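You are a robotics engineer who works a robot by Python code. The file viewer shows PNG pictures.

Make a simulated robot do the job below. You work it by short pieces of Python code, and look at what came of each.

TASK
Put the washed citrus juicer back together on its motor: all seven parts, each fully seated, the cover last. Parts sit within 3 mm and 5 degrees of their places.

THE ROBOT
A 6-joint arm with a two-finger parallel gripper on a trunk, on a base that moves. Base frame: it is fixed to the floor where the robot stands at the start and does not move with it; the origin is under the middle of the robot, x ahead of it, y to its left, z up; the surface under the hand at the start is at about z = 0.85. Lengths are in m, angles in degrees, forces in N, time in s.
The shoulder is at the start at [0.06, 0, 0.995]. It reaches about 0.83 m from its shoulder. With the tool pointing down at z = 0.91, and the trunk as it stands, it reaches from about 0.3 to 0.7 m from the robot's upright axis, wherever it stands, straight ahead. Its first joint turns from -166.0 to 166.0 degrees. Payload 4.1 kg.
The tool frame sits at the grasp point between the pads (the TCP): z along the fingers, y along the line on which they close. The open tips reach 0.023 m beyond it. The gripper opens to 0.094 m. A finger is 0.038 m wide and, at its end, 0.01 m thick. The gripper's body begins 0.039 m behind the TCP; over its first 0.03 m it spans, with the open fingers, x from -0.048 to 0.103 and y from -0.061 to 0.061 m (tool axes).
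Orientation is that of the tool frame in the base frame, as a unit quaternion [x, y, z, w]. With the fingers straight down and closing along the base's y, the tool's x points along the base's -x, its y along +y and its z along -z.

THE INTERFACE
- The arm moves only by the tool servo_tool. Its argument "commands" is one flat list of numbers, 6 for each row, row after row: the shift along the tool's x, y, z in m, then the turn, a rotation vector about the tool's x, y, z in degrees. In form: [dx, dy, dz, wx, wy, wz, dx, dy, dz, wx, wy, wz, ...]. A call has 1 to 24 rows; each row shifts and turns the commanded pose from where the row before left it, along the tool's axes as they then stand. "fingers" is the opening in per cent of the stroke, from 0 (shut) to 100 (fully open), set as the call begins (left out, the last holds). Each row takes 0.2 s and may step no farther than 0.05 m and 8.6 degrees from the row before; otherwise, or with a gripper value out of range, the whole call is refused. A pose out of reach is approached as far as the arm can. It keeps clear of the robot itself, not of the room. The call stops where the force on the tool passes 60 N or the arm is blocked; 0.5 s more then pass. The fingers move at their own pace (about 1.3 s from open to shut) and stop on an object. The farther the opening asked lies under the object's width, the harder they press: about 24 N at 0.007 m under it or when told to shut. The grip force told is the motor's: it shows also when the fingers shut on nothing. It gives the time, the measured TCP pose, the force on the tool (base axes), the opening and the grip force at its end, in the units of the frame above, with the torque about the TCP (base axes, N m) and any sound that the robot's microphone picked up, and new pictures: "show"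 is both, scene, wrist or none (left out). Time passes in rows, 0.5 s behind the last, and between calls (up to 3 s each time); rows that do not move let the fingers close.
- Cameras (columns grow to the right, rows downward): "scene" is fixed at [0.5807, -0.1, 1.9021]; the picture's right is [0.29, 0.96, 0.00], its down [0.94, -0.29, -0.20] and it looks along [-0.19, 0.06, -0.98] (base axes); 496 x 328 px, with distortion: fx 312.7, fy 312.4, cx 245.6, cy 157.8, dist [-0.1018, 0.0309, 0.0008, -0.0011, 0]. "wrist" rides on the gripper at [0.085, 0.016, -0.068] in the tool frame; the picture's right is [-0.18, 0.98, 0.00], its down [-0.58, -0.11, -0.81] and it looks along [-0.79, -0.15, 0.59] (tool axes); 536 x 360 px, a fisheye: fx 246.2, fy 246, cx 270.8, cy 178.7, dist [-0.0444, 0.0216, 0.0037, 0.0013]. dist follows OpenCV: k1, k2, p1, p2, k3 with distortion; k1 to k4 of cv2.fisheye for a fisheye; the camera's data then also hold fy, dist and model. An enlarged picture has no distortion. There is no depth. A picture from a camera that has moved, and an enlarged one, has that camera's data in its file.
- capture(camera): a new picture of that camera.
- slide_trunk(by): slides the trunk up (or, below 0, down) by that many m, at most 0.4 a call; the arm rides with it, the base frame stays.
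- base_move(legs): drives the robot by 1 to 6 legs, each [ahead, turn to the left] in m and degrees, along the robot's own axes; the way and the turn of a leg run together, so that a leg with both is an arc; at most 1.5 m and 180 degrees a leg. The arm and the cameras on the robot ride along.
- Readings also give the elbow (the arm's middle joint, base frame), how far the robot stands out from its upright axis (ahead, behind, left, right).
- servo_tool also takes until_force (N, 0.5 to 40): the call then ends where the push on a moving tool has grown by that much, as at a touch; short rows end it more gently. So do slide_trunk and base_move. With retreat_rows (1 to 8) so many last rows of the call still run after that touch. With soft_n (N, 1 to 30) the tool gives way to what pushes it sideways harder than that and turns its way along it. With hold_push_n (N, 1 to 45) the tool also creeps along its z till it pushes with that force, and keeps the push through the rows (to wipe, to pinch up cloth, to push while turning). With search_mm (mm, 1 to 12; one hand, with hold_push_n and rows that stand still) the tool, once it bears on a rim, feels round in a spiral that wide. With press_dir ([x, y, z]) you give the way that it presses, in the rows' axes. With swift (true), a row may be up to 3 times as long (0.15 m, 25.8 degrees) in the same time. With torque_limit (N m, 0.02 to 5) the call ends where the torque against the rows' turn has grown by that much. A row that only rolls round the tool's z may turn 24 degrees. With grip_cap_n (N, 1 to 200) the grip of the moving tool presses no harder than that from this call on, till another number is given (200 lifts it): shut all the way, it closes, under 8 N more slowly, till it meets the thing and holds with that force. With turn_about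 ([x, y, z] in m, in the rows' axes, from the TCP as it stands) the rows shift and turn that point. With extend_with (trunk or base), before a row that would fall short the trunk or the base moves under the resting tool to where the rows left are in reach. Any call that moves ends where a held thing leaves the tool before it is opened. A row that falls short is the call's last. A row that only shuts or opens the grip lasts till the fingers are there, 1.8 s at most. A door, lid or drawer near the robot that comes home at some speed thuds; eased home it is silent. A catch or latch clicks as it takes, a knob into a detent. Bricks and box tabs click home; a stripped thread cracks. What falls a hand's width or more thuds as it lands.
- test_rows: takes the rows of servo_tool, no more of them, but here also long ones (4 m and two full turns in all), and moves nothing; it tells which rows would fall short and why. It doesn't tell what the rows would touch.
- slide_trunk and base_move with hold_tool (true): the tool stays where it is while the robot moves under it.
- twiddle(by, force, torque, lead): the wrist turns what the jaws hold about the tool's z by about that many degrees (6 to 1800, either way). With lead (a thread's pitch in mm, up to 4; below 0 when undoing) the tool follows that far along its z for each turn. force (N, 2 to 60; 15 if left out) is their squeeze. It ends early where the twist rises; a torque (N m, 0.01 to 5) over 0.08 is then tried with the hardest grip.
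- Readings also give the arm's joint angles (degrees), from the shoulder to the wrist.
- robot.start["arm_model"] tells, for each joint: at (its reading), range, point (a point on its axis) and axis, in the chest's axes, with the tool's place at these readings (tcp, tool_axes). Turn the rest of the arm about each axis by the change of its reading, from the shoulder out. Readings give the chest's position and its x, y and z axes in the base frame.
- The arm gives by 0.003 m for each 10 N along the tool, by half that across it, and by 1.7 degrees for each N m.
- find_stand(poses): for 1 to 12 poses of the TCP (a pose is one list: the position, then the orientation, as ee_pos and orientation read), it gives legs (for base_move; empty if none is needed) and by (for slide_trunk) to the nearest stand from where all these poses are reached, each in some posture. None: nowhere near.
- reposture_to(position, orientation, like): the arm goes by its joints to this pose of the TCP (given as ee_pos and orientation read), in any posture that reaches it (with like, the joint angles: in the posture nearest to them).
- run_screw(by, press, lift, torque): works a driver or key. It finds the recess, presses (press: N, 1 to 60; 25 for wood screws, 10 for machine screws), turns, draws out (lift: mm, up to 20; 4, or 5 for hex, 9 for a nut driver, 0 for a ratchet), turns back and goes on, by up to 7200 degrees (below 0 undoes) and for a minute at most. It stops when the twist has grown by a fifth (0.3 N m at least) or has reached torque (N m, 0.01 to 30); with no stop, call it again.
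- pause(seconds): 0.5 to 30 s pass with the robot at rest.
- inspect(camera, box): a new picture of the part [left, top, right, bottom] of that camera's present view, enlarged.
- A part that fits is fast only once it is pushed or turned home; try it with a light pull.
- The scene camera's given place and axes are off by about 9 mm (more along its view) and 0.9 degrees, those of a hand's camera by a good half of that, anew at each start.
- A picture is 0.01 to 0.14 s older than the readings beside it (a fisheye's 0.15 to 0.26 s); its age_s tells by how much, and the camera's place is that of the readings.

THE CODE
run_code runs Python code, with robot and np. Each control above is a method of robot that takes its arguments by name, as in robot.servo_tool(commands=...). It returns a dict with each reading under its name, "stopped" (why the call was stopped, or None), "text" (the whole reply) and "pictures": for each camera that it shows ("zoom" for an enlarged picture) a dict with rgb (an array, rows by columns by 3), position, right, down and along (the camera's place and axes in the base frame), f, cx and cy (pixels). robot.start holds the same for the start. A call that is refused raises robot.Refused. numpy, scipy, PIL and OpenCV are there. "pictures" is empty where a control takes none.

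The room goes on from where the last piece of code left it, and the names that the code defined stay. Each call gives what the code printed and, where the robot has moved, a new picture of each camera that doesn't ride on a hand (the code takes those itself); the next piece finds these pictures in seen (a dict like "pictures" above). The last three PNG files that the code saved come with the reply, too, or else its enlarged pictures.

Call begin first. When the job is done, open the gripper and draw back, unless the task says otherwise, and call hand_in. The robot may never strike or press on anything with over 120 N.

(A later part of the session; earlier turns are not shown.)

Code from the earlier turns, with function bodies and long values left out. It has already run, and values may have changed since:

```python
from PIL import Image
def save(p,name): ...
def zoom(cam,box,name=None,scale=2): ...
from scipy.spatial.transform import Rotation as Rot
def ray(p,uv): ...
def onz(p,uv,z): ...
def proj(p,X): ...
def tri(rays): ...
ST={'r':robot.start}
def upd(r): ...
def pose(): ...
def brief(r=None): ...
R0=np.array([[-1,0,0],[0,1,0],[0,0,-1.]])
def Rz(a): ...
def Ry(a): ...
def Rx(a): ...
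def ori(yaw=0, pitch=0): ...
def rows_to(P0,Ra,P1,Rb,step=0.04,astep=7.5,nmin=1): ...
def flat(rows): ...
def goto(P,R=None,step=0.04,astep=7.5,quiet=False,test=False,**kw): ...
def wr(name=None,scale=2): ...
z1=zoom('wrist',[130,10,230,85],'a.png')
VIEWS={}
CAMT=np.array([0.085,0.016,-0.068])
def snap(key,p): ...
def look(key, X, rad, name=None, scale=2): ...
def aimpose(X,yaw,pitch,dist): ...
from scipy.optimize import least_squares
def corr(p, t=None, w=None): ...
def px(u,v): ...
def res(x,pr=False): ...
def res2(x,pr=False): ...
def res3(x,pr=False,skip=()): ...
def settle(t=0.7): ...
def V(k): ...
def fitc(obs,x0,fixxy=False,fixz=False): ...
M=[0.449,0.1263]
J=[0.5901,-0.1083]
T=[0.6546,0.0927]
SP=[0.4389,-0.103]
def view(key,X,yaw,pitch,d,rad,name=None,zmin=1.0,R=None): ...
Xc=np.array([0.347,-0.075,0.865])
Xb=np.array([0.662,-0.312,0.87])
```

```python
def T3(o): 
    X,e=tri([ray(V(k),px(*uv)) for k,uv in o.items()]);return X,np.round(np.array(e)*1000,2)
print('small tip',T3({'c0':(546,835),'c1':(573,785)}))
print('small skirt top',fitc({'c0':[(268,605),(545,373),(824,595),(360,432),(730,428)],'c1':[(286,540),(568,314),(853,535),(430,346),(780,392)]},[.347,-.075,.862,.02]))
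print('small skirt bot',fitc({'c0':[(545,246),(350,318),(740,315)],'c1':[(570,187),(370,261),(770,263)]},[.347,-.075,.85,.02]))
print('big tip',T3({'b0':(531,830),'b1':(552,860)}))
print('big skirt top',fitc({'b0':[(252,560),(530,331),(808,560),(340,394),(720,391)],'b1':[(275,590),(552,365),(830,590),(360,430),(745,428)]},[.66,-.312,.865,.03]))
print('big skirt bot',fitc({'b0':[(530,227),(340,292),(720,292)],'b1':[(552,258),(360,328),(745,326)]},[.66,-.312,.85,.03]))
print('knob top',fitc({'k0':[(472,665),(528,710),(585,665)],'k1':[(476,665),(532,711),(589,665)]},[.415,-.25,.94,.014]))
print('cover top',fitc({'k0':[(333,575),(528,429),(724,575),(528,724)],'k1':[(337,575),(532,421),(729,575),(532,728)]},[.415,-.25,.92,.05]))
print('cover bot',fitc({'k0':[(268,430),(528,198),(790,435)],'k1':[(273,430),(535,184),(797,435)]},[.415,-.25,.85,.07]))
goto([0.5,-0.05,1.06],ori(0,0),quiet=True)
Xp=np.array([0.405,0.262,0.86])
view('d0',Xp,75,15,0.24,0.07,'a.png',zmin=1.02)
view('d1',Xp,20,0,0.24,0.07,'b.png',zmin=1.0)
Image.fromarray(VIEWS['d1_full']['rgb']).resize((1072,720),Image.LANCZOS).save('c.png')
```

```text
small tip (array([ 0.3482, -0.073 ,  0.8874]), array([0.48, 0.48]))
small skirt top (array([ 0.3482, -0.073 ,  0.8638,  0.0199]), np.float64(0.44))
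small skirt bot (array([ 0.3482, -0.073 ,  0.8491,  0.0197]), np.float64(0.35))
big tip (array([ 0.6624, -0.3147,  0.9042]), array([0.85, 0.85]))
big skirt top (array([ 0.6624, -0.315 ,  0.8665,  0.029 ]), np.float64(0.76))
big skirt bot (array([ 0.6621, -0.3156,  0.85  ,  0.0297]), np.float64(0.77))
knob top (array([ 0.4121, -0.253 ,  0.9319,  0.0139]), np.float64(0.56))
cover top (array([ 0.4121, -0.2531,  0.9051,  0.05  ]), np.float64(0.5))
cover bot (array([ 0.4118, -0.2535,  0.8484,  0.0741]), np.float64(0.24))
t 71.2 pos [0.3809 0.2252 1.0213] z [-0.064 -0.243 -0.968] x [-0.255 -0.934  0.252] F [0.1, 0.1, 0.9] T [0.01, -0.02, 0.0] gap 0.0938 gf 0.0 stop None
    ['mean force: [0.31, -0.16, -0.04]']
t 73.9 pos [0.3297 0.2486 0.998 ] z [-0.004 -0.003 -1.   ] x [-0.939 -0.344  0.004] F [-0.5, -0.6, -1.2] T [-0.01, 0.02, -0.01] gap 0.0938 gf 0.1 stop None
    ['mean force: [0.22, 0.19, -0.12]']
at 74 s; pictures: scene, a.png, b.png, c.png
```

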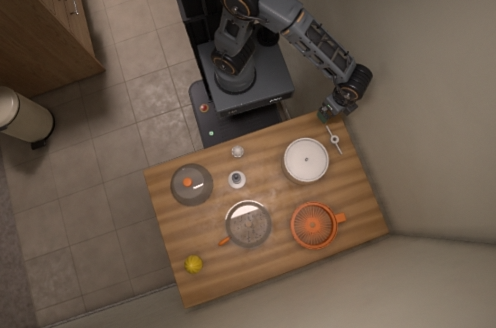

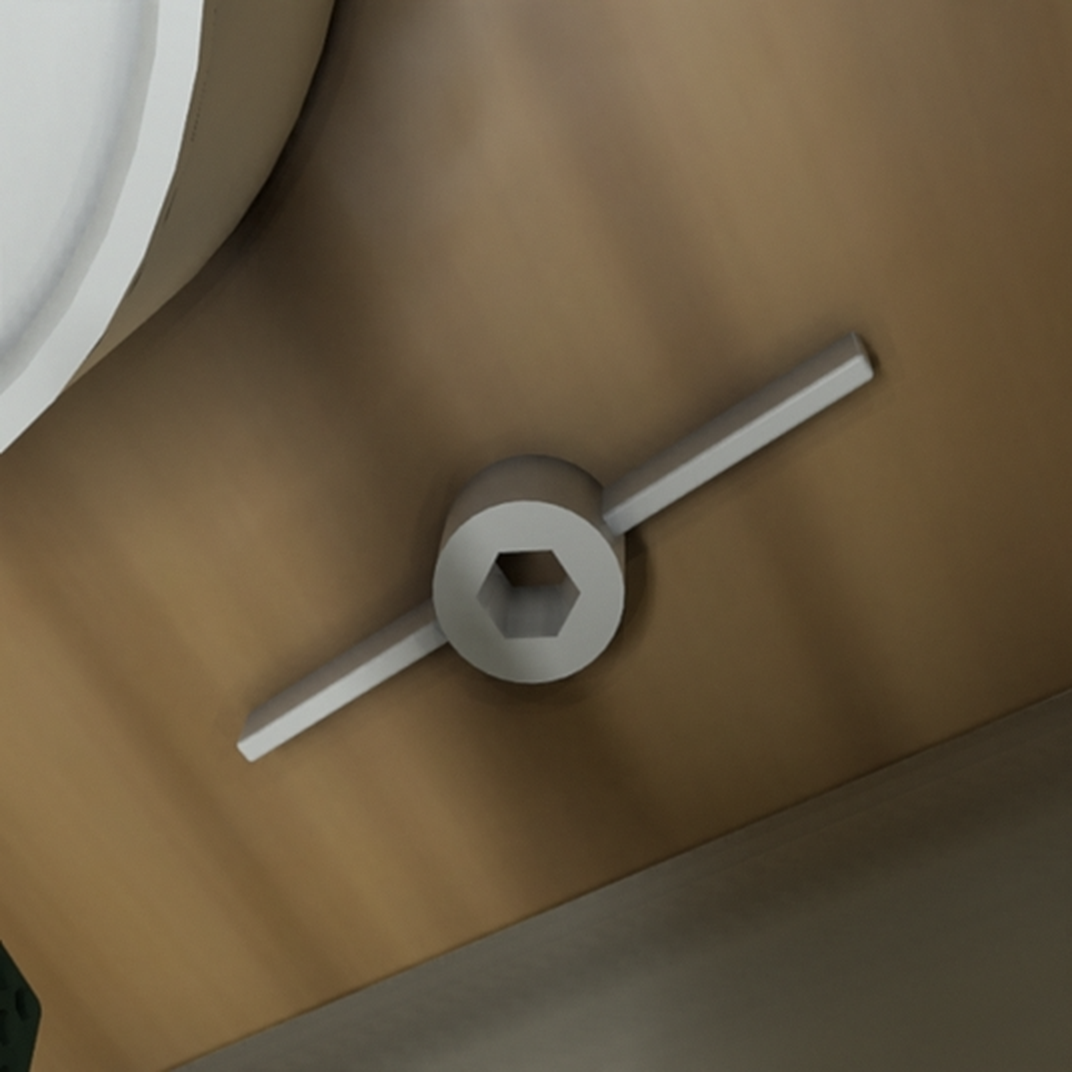

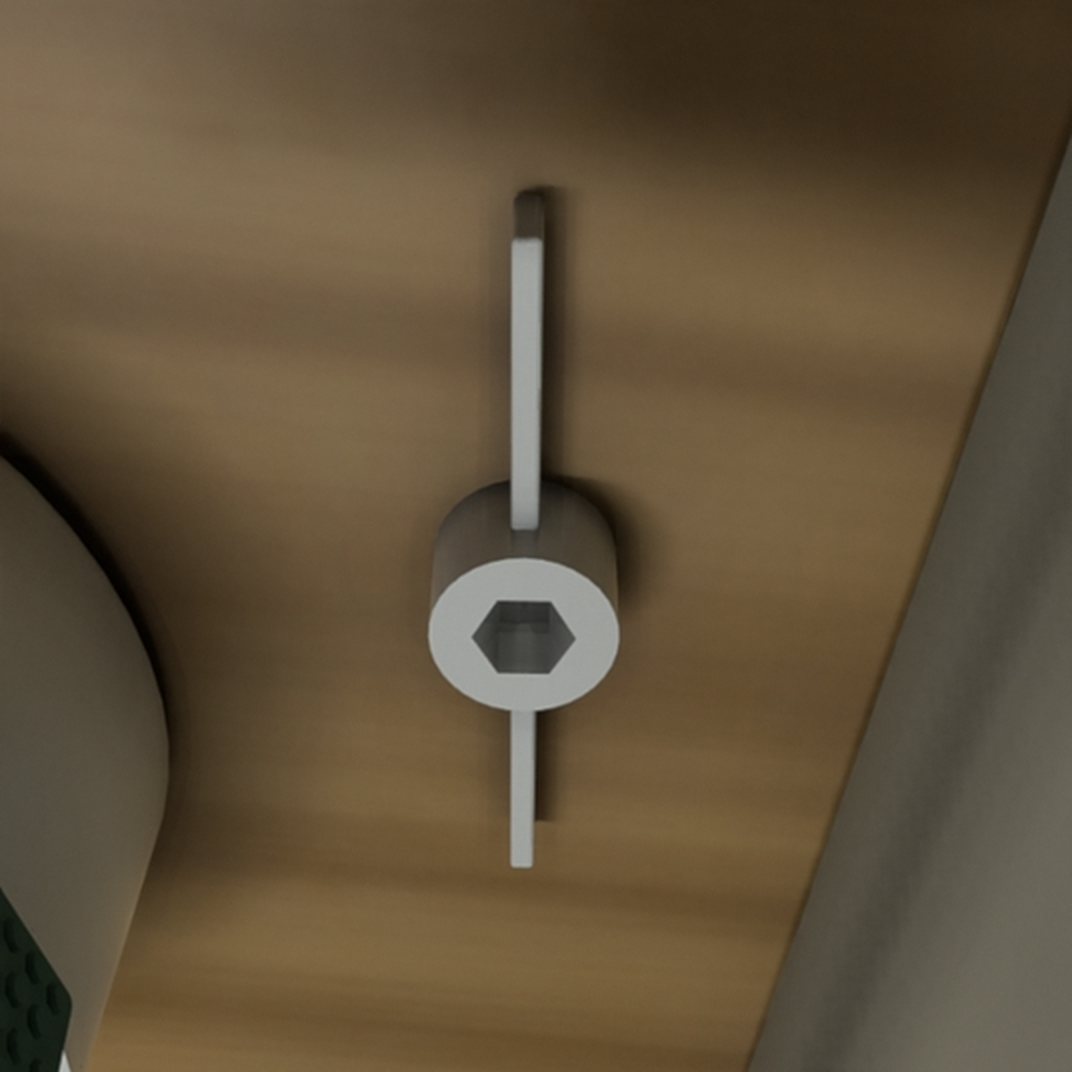

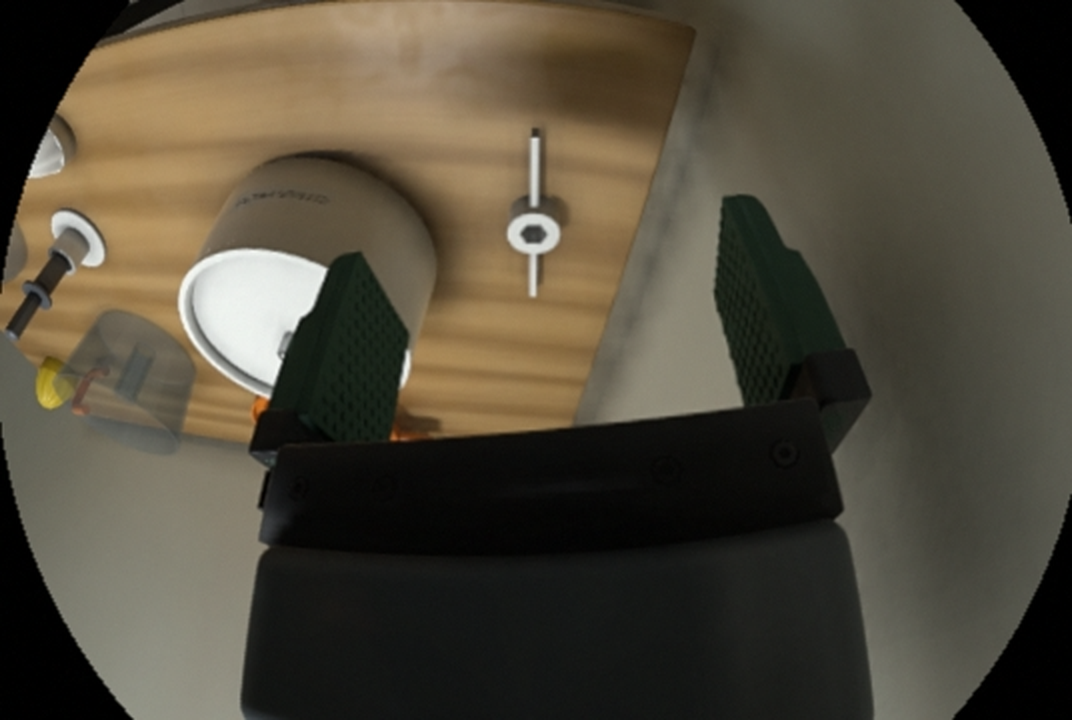

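```python
print('paddle top',fitc({'d0':[(433,592),(529,501),(625,592),(529,683)],'d1':[(428,637),(524,558),(620,637),(524,711)]},[.405,.262,.865,.014]))
print('paddle bot',fitc({'d0':[(532,455),(470,480),(590,478)],'d1':[(480,490),(570,490),(445,520),(605,520)]},[.405,.262,.85,.014]))
def hexang(k,pts,z,c=None):
    X=np.array([onz(V(k),px(*uv),z)[:2] for uv in pts])
    c=X.mean(0) if c is None else np.array(c)
    a=np.degrees(np.arctan2(X[:,1]-c[1],X[:,0]-c[0]));r=np.linalg.norm(X-c,axis=1)
    m=np.degrees(np.angle(np.exp(1j*np.radians(a*6)).mean()))/6
    return c,'corner angle mod 60: %.1f'%m,(a%60).round(1),(r*1000).round(2)
print(hexang('d0',[(477,594),(500,552),(552,549),(581,592),(558,636),(505,639)],0.866))
print(hexang('d1',[(472,637),(497,601),(551,602),(576,638),(549,674),(498,673)],0.866))
print('blade',onz(V('d1'),px(527,239),0.86),onz(V('d1'),px(521,867),0.86),T3({'d0':(869,366),'d1':(527,239)}),T3({'d0':(243,752),'d1':(521,867)}))
print('edge',[onz(V('d0'),px(*uv),0.848) for uv in [(170,1070),(1070,688)]],[onz(V('d1'),px(*uv),0.848) for uv in [(748,1070),(1070,130)]])
print('spindle',hexang('p0_spindle',[(462,665),(505,630),(560,648),(570,700),(523,736),(472,719)],0.9465))
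print('spindle',hexang('w1_spindle',[(533,880),(572,841),(641,845),(666,889),(628,926),(558,921)],0.9465))
print('spindle',hexang('p2_spindle',[(656,778),(684,734),(729,728),(749,764),(723,806),(678,813)],0.9465))
for k,n in [('m0_stub','a'),('m1_stub','b'),('m2_stub','c')]:
    Image.fromarray(VIEWS[k]['rgb']).resize((1072,1072),Image.LANCZOS).save(n+'.png')
```

```text
paddle top (array([0.405 , 0.2573, 0.8657, 0.0141]), np.float64(0.75))
paddle bot (array([0.4055, 0.2578, 0.8507, 0.016 ]), np.float64(0.59))
(array([0.4045, 0.2561]), 'corner angle mod 60: -21.9', array([35.9, 38.3, 39. , 38.5, 38.8, 38.2]), array([7.61, 7.55, 7.66, 7.65, 7.77, 7.94]))
(array([0.4052, 0.2582]), 'corner angle mod 60: -21.1', array([38.5, 39.5, 38.1, 39.9, 38.5, 38.7]), array([7.65, 7.67, 7.64, 7.7 , 7.72, 7.7 ]))
blade [0.3492 0.2496 0.86  ] [0.4595 0.2663 0.86  ] (array([0.3496, 0.249 , 0.8582]), array([0.85, 0.85])) (array([0.4607, 0.2657, 0.8579]), array([1.08, 1.08]))
edge [array([0.5132, 0.3221, 0.848 ]), array([0.336 , 0.3124, 0.848 ])] [array([0.525 , 0.3256, 0.848 ]), array([0.3303, 0.3148, 0.848 ])]
spindle (array([ 0.4396, -0.1022]), 'corner angle mod 60: 11.9', array([13. , 12.1, 10.1, 15.1,  9.6, 11.3]), array([7.2 , 6.88, 7.32, 7.34, 6.91, 7.34]))
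spindle (array([ 0.4396, -0.1039]), 'corner angle mod 60: 14.2', array([14.3, 14.1, 15. , 13.8, 15.4, 12.9]), array([7.1 , 7.25, 7.31, 7.11, 7.41, 7.33]))
spindle (array([ 0.4424, -0.1015]), 'corner angle mod 60: 13.7', array([12.7, 12.2, 15.6, 12.8, 13.4, 15.3]), array([7.16, 7.25, 7.03, 7.04, 7.33, 7.08]))
at 74 s; pictures: a.png, b.png, c.png
```

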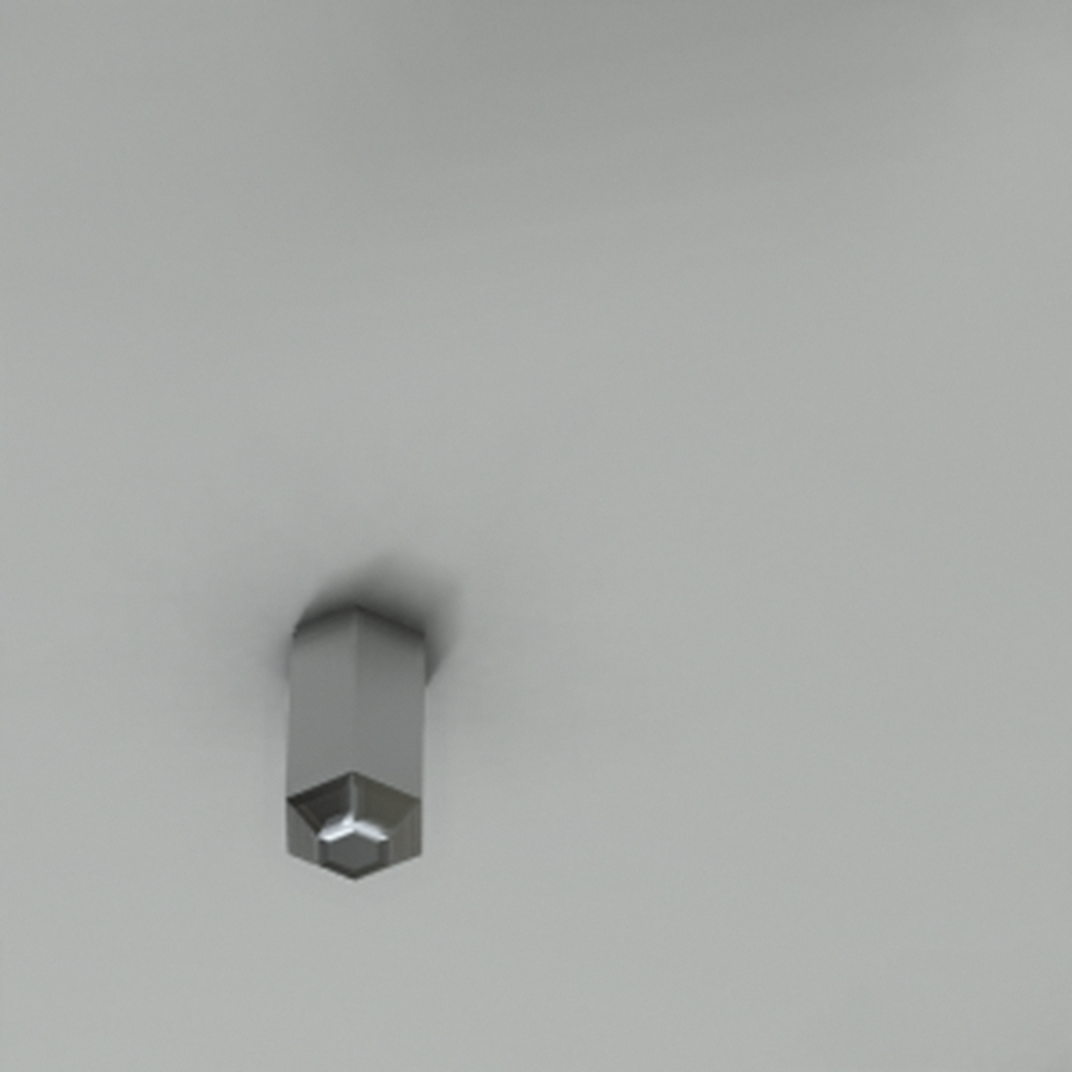

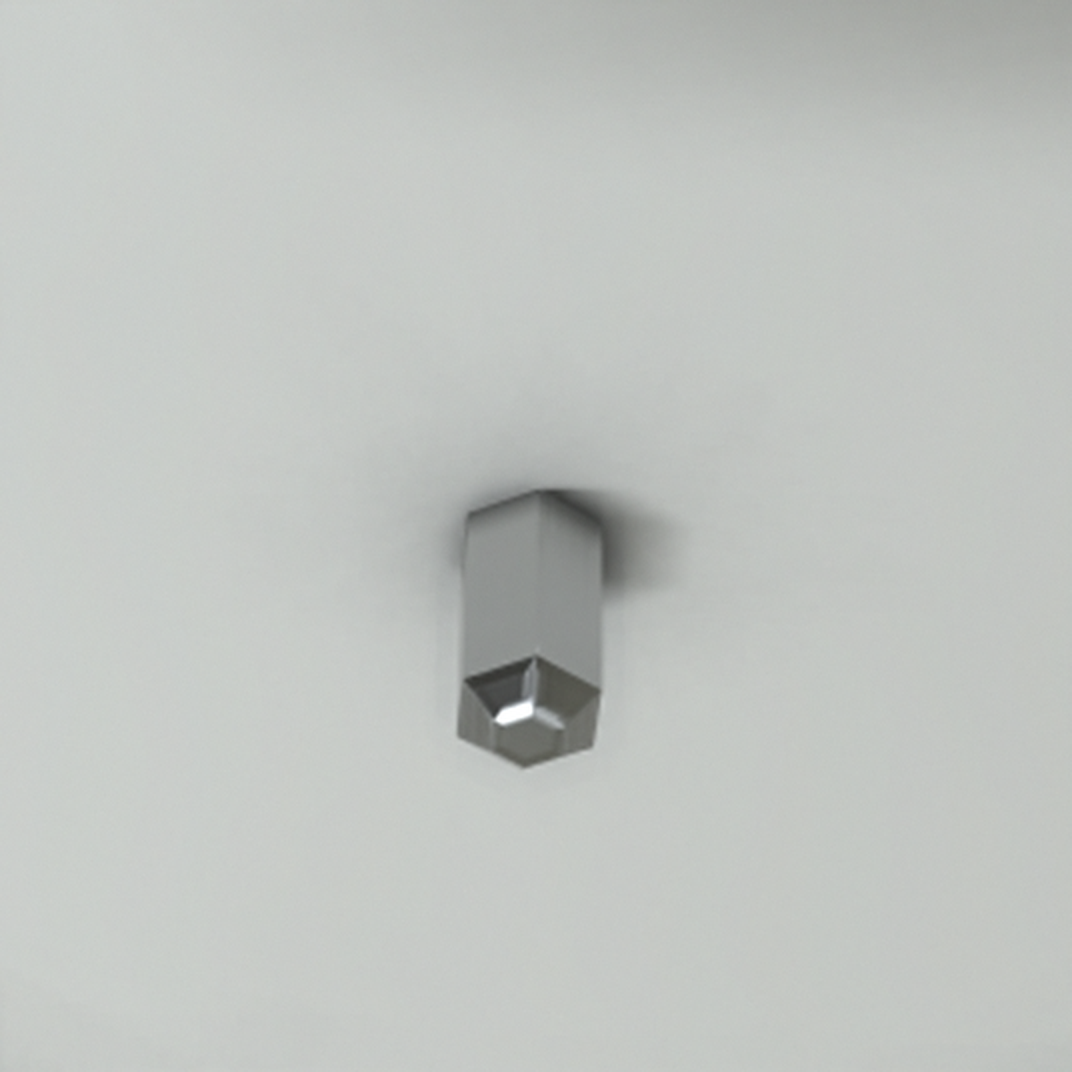

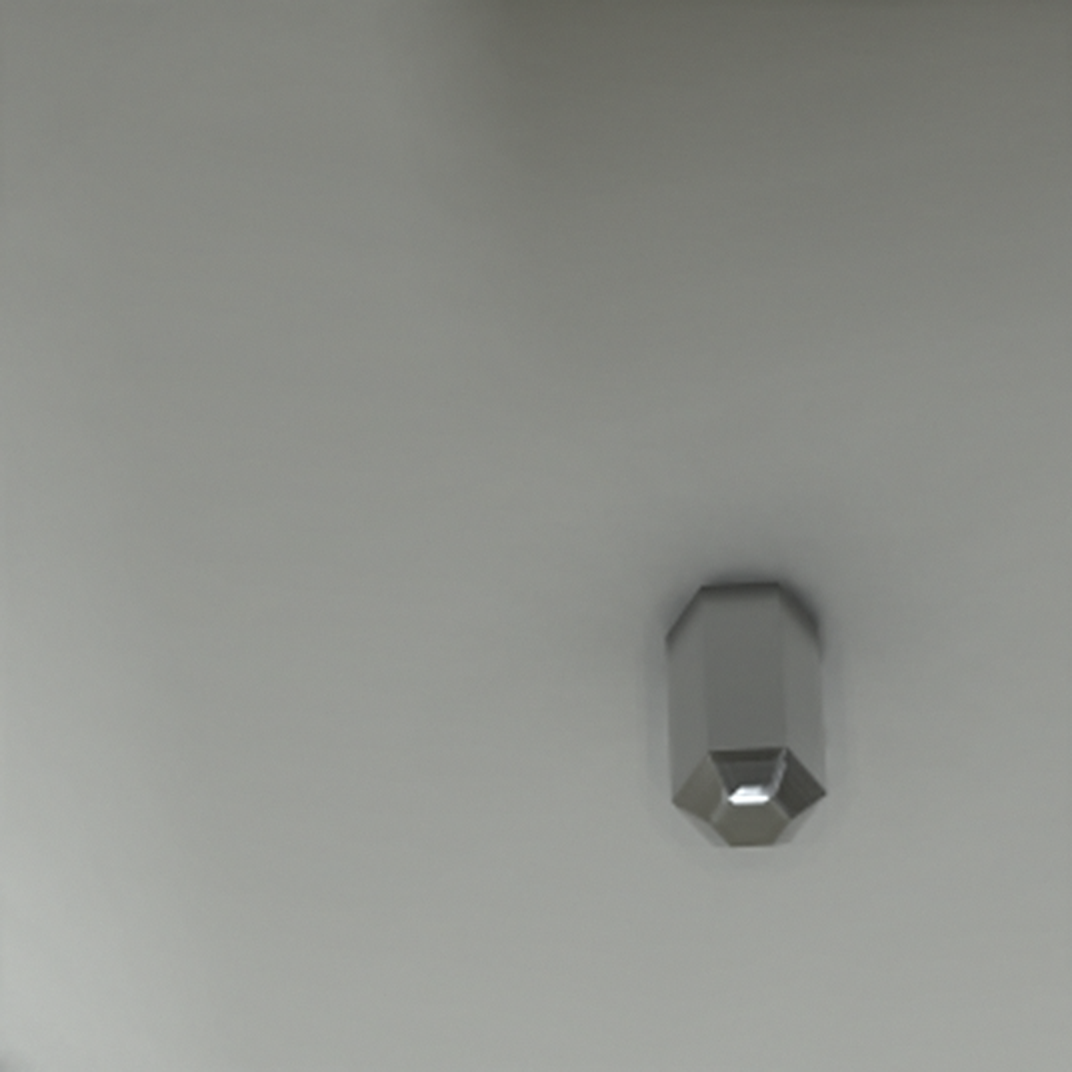

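```python
print(hexang('m0_stub',[(287,798),(353,771),(422,799),(422,853),(355,880),(287,852)],0.9305))
print(hexang('m1_stub',[(464,680),(537,656),(601,690),(593,744),(525,768),(457,736)],0.9305))
print(hexang('m2_stub',[(672,801),(709,752),(787,747),(827,795)],0.9305,c=onz(V('m2_stub'),px(749.5,798),0.9305)[:2]))
goto([0.36,0.2,1.05],ori(0,0),quiet=True)
goto([0.59,-0.108,1.02],ori(0,0));settle()
Cw=np.stack([z1['right'],z1['down'],z1['along']],1)
log=[]
cum=np.zeros(3)
for i in range(10):
    d=np.array([[.004,0,0],[0,.004,0],[-.004,0,0],[0,-.004,0],[0,0,.003],[0,0,-.003],[.001,0,0],[0,.001,0],[-.001,0,0],[0,-.001,0]][i])
    r=upd(robot.servo_tool(commands=list(d)+[0,0,0]+[0]*6));cum+=R0@d
    P,R=pose();w=wr();C=np.stack([w['right'],w['down'],w['along']],1)
    log.append(np.r_[(P-cum)*1000,np.degrees(Rot.from_matrix(R@R0.T).as_rotvec()),(w['position']-R0@CAMT-cum)*1000,np.degrees(Rot.from_matrix(C@Cw.T).as_rotvec())])
log=np.array(log);print(log.round(2));print(log.std(0).round(2))
```

```text
(array([0.4496, 0.1249]), 'corner angle mod 60: 3.1', array([3.2, 3.2, 3.1, 4.1, 2.7, 2.4]), array([4.51, 4.53, 4.62, 4.57, 4.6 , 4.64]))
(array([0.4507, 0.1271]), 'corner angle mod 60: 4.4', array([5. , 3.5, 3.3, 5.5, 5.5, 3.4]), array([4.52, 4.46, 4.5 , 4.43, 4.46, 4.63]))
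(array([0.4494, 0.1278]), 'corner angle mod 60: 3.0', array([2.6, 3.1, 3.8, 2.6]), array([4.6 , 4.57, 4.67, 4.6 ]))
t 77.5 pos [ 0.5883 -0.1066  1.0176] z [-0.008 -0.002 -1.   ] x [-1.    -0.002  0.008] F [-0.6, 0.1, -0.5] T [-0.02, -0.01, 0.0] gap 0.0938 gf 0.0 stop None
    ["joints allow a turn about the tool's z of: [180.0, -160.0]"]
[[ 588.7  -107.7  1019.1    -0.11    0.46    0.11  589.4  -107.3  1019.3    -0.13    0.37    0.09]
 [ 588.5  -108.1  1018.2    -0.11    0.46    0.11  589.4  -107.9  1018.4    -0.23    0.36    0.13]
 [ 588.4  -107.2  1019.1    -0.11    0.57    0.11  590.6  -106.2  1019.     -0.16    0.5     0.09]
 [ 588.5  -107.5  1018.8    -0.11    0.46    0.11  588.1  -106.1  1019.5    -0.11    0.42    0.17]
 [ 590.5  -107.9  1018.5    -0.11    0.46    0.11  589.3  -107.   1020.     -0.13    0.56    0.13]
 [ 589.9  -107.7  1017.9    -0.11    0.46    0.11  590.2  -107.2  1019.     -0.19    0.46    0.11]
 [ 590.   -107.4  1019.1    -0.11    0.46    0.11  589.7  -106.3  1019.6    -0.27    0.31    0.16]
 [ 589.5  -107.4  1017.3    -0.11    0.46    0.11  590.2  -105.9  1019.8    -0.16    0.38    0.21]
 [ 588.5  -107.5  1017.2    -0.11    0.46    0.11  589.2  -105.9  1019.8    -0.15    0.38    0.22]
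 [ 589.6  -107.4  1019.     -0.11    0.46    0.11  590.8  -105.9  1019.7    -0.21    0.46    0.14]]
[0.74 0.26 0.7  0.   0.03 0.   0.75 0.68 0.46 0.05 0.07 0.04]
at 83 s; pictures: scene
```

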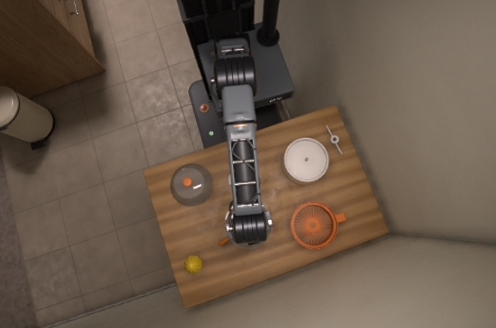

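```python
E={'P':None,'R':None,'var':1.0}
CT=np.array([0.085,0.016,-0.068])
def reset_est():
    E['P'],E['R']=pose();E['var']=0.5
def fuse(P,R,var=0.5):
    k=E['var']/(E['var']+var)
    E['P']=E['P']+k*(P-E['P'])
    E['R']=Rot.from_rotvec(max(k,0.6)*Rot.from_matrix(R@E['R'].T).as_rotvec()).as_matrix()@E['R'];E['var']*=(1-k)
def run(rows,nofuse=False,**kw):
    L=0
    for i in range(0,len(rows),24):
        ch=rows[i:i+24]
        r=upd(robot.servo_tool(commands=flat(ch),**kw))
        for w in ch:
            E['P']=E['P']+E['R']@np.array(w[:3]);E['R']=E['R']@Rot.from_rotvec(np.radians(w[3:])).as_matrix();L+=np.linalg.norm(w[:3])+np.linalg.norm(w[3:])*0.002
        if r['stopped'] or 'hold_push_n' in kw or 'soft_n' in kw:
            reset_est();return r
    E['var']+=0.01+min(L*3,0.6)
    if not nofuse: fuse(*pose())
    return r
Z6=[0]*6
def go(P,R=None,step=0.03,astep=7,tail=2,quiet=False,**kw):
    R=E['R'] if R is None else R
    rows=rows_to(E['P'],E['R'],np.array(P,float),R,step,astep)+[Z6]*tail
    r=run(rows,**kw)
    if not quiet: brief(r);print('   est',E['P'])
    return r
def fine(P,R=None,n=4):
    P=np.array(P,float);R=E['R'].copy() if R is None else R
    for i in range(n):
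        go(P+[0,0,0.0006*((n-1-i)%2)],R,quiet=True,tail=1)
        w=wr();fuse(w['position']-E['R']@CT,E['R'])
    go(P,R,tail=1,nofuse=True)
def grip(pc,n=3,**kw):
    r=run([Z6]*n,nofuse=True,fingers=pc,**kw);brief(r);return r
reset_est()
JUG=np.array([0.590,-0.1083]);MOT=np.array([0.4493,0.1264])
grip(50)
fine([*JUG,0.965],ori(0,0))
settle();snap('g0',wr('a.png'));look('g0_tube',[*JUG,0.90],0.05,'b.png')
print(proj(V('g0_tube'),[[*JUG,0.9035]])*2)
```

```text
t 85.0 pos [ 0.5895 -0.1074  1.0188] z [-0.008 -0.002 -1.   ] x [-1.    -0.002  0.008] F [-0.9, -0.3, 0.1] T [-0.03, -0.02, -0.05] gap 0.0469 gf 0.0 stop None
    ['mean force: [-0.12, -0.03, 0.01]', "joints allow a turn about the tool's z of: [180.0, -160.0]"]
t 88.2 pos [ 0.5901 -0.1097  0.9656] z [ 0.006  0.    -1.   ] x [-1.    -0.004 -0.006] F [0.1, 0.1, 0.4] T [0.02, 0.03, 0.02] gap 0.0469 gf 0.1 stop None
    ["joints allow a turn about the tool's z of: [180.0, -160.0]"]
   est [ 0.59   -0.1083  0.965 ]
[[557.3079 675.2034]]
at 89 s; pictures: scene, a.png, b.png
```

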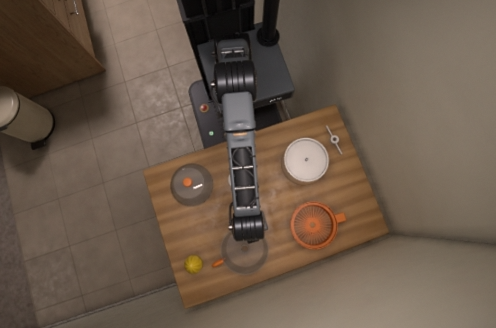

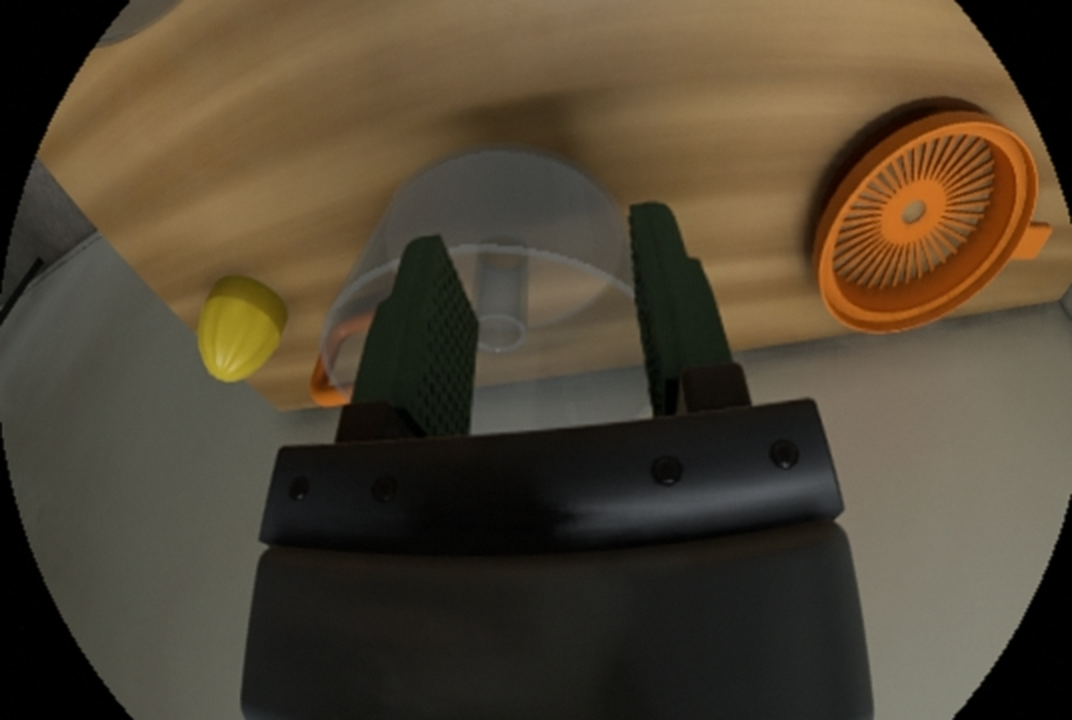

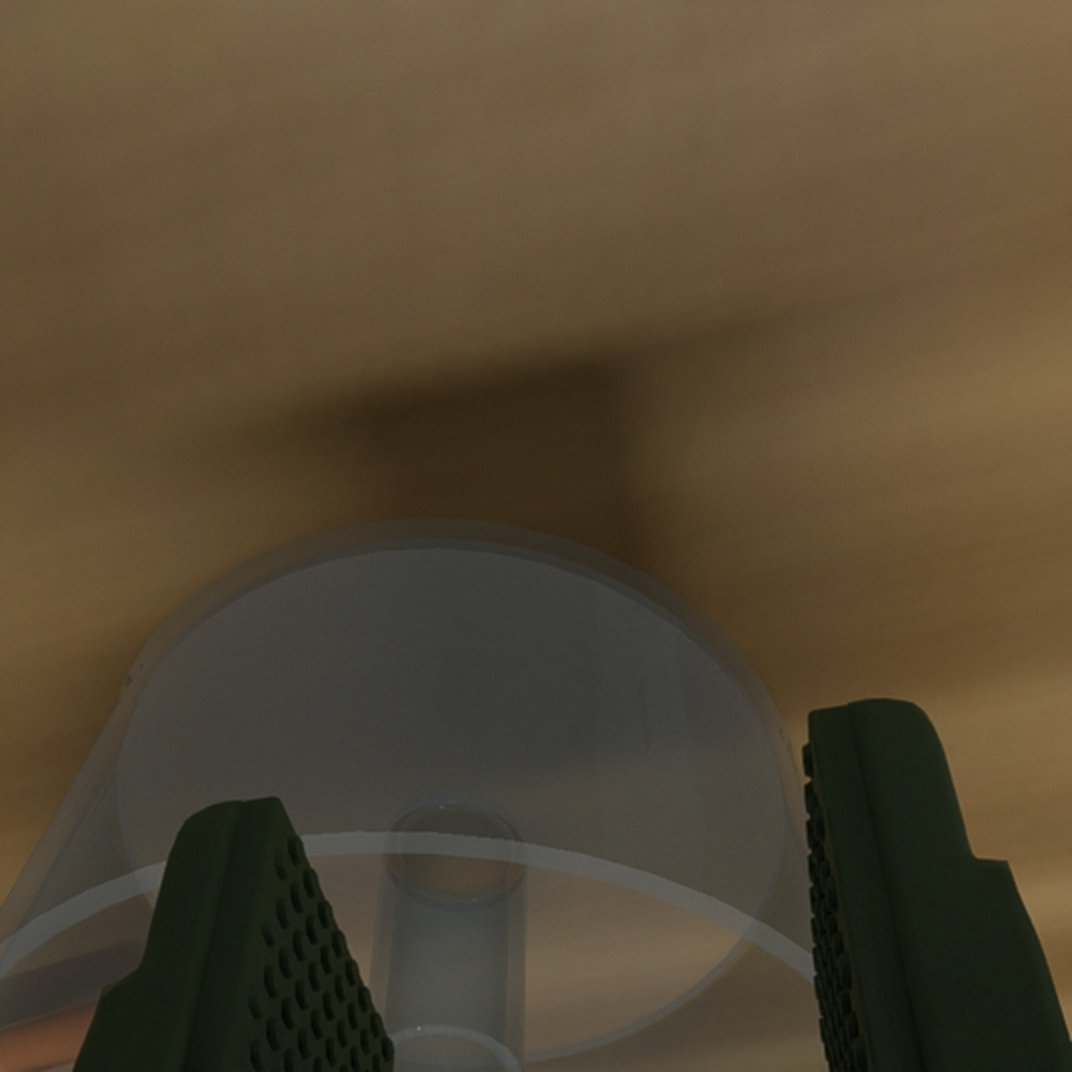

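```python
print(ST['r']['text'])
go([0.59,-0.108,1.03],fingers=100)
def view(key,X,yaw,pitch,d,rad,name=None,zmin=1.0,R=None):
    R=ori(yaw,pitch) if R is None else R
    P=np.array(X)-R@(CAMT+d*np.array([-0.66,-0.126,0.738]));P[2]=max(P[2],zmin)
    go(P,R,quiet=True);settle(0.5);brief()
    snap(key+'_full',wr())
    return look(key,X,rad,name)
Xj=np.array([0.68,-0.145,0.89])
view('j3',Xj,0,0,0.28,0.12,'a.png',zmin=1.02)
view('j4',Xj,-70,0,0.28,0.12,'b.png',zmin=1.02)
view('j5',Xj,50,0,0.28,0.12,'c.png',zmin=1.02)
```

```text
clock: 88.9
ee_pos: [0.5904, -0.1097, 0.9656]
orientation: [-0.002, 1.0, 0.0, 0.003]
ft_force: [0.7, 0.3, 0.1]
mean force: [0.08, -0.18, -0.06]
torque: [0.04, 0.02, -0.01]
finger_gap: 0.0469
gripper_force: 0.0
joint angles: [11.7, 35.9, 0.0, 74.7, 0.2, 69.2, -11.9]
elbow: [0.2693, -0.0453, 1.2289]
trunk travel left (down, up): [-0.425, 0.165]
robot x, y, heading: [0.0056, -0.0005, 0.1]
stands out: [0.638, 0.255, 0.268, 0.268]
chest position: [0.0005, -0.0004, 0.9937]
chest axes: [[1.0, 0.0, 0.0], [0.0, 1.0, 0.0], [0.0, 0.0, 1.0]]
t 89.9 pos [ 0.5912 -0.1101  1.0306] z [ 0.006  0.004 -1.   ] x [-1.     0.    -0.006] F [-0.2, -0.1, 0.3] T [0.01, 0.02, -0.02] gap 0.0938 gf 0.1 stop None
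    ['mean force: [-0.42, 0.45, 0.67]', "joints allow a turn about the tool's z of: [180.0, -160.0]"]
   est [ 0.5904 -0.1088  1.0302]
t 91.1 pos [ 0.5792 -0.1267  1.0288] z [-0.008 -0.004 -1.   ] x [-1.    -0.002  0.008] F [0.4, 0.8, 0.8] T [0.0, 0.0, -0.02] gap 0.0938 gf 0.2 stop None
    ['mean force: [0.19, 0.0, 0.25]']
t 94.4 pos [ 0.6652 -0.0442  1.0281] z [ 0.004 -0.001 -1.   ] x [-0.341  0.94  -0.002] F [0.4, 0.2, -1.1] T [0.01, -0.03, -0.01] gap 0.0938 gf 0.0 stop None
    ['mean force: [0.28, 0.24, 0.37]']
t 99.0 pos [ 0.6001 -0.209   1.0288] z [ 0.004 -0.    -1.   ] x [-0.644 -0.765 -0.003] F [0.2, -0.6, -0.4] T [0.01, -0.01, 0.03] gap 0.0938 gf 0.0 stop None
    ['mean force: [-0.44, 0.01, -0.32]']
at 99 s; pictures: scene, a.png, b.png, c.png
```

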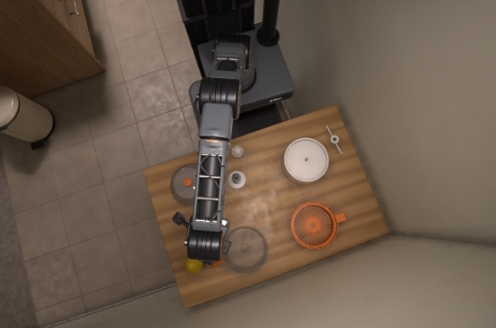

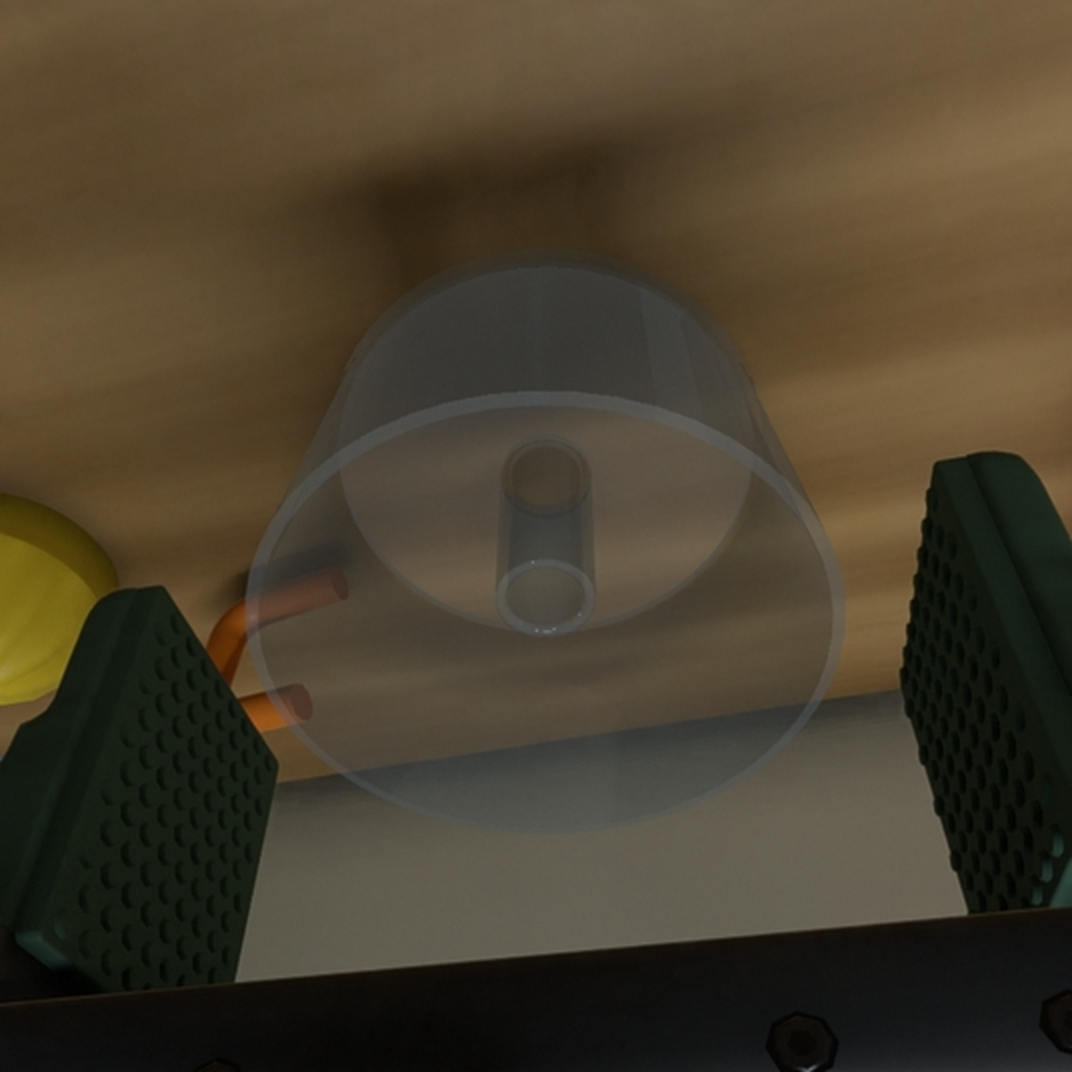

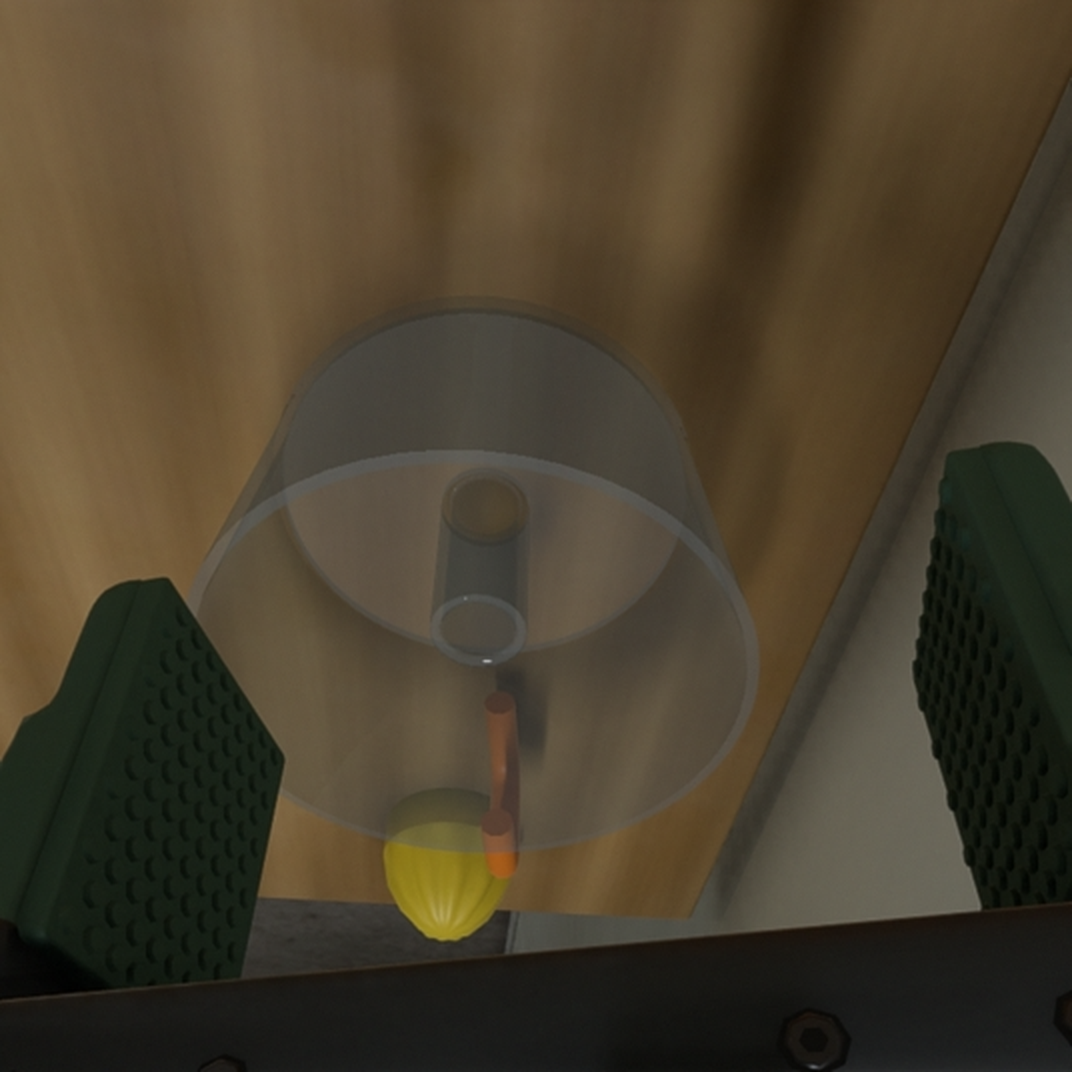

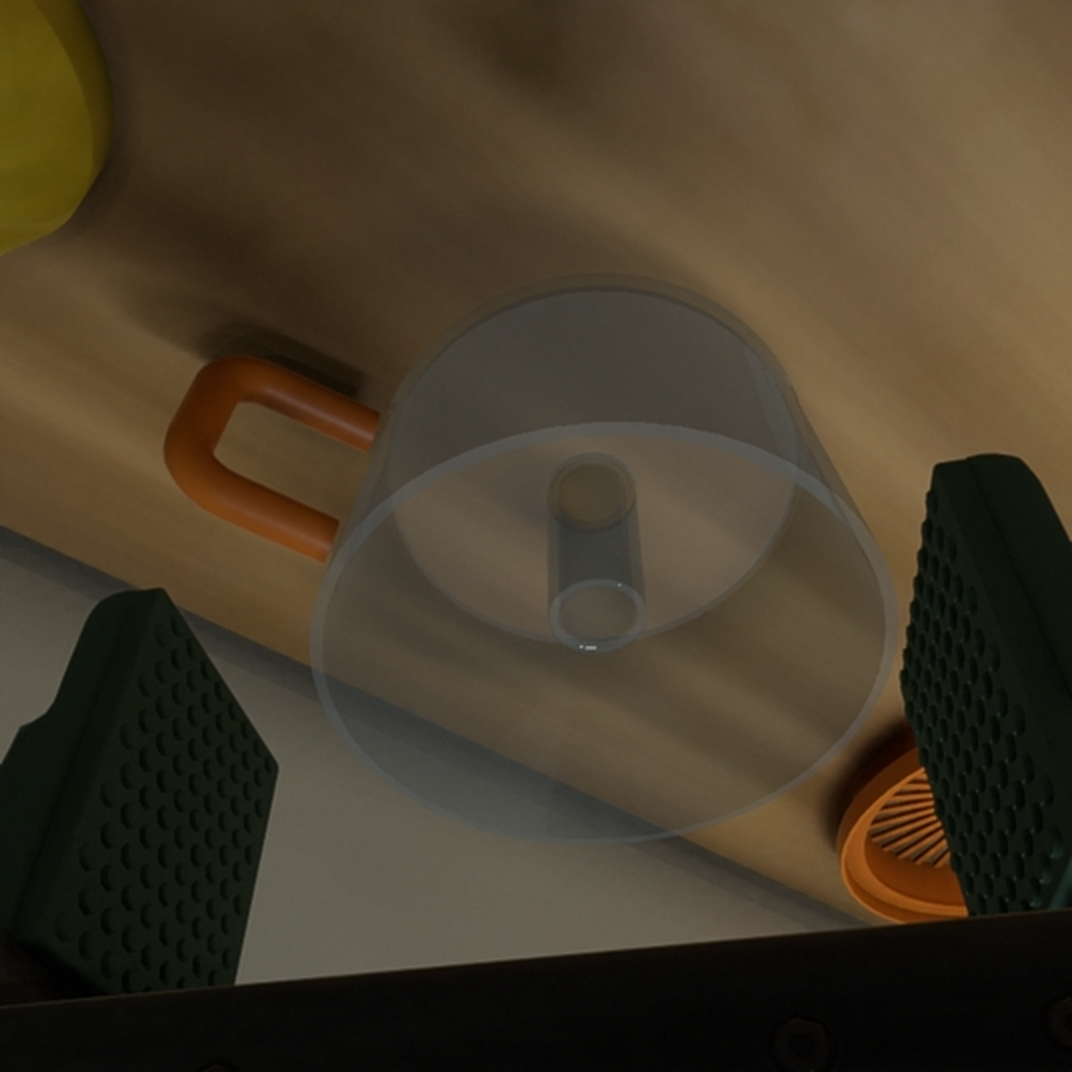

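```python
print(T3({'j3':(546,597),'j4':(479,630),'j5':(597,615)}))
c,e=fitc({'j3':[(246,615),(545,391),(846,610),(550,834)],'j4':[(480,450),(760,665),(495,854)],'j5':[(310,650),(605,422),(899,620),(600,844)]},[.67,-.145,.928,.072]);print(c,e)
JUG=c[:2].copy()
goto([*JUG,0.90],ori(0,0),test=True)
grip(50)
go([*JUG,1.0],ori(0,0))
fine([*JUG,0.965],ori(0,0))
settle(0.5);snap('g0',wr('a.png'));look('g0_tube',[*JUG,0.90],0.05,'b.png')
print(proj(V('g0_tube'),[[*JUG,0.9035]])*2)
```

```text
(array([ 0.6607, -0.1415,  0.903 ]), array([0.44, 0.38, 0.36]))
[ 0.6608 -0.1415  0.9284  0.0729] 0.39
every row is in reach
t 100.6 pos [ 0.5991 -0.2101  1.0281] z [ 0.004  0.002 -1.   ] x [-0.644 -0.765 -0.004] F [-0.1, -1.2, -0.2] T [0.03, -0.02, -0.05] gap 0.0469 gf 0.0 stop None
    ['mean force: [-0.05, -0.01, 0.22]', "joints allow a turn about the tool's z of: [240.0, -100.0]"]
t 102.8 pos [ 0.6603 -0.1408  0.9997] z [ 0.    -0.004 -1.   ] x [-1.    -0.002  0.   ] F [-0.5, -0.6, -0.5] T [0.02, -0.01, 0.0] gap 0.0469 gf 0.0 stop None
    ['mean force: [-0.02, 0.32, -0.28]', "joints allow a turn about the tool's z of: [180.0, -150.0]"]
   est [ 0.6605 -0.141   0.9998]
t 105.7 pos [ 0.6619 -0.1413  0.9656] z [-0.002  0.004 -1.   ] x [-1.    -0.006  0.002] F [0.5, 0.0, 0.5] T [-0.05, 0.01, 0.01] gap 0.0469 gf 0.0 stop None
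    ["joints allow a turn about the tool's z of: [180.0, -150.0]"]
   est [ 0.6608 -0.1415  0.965 ]
[[554.7356 677.0138]]
at 106 s; pictures: scene, a.png, b.png
```

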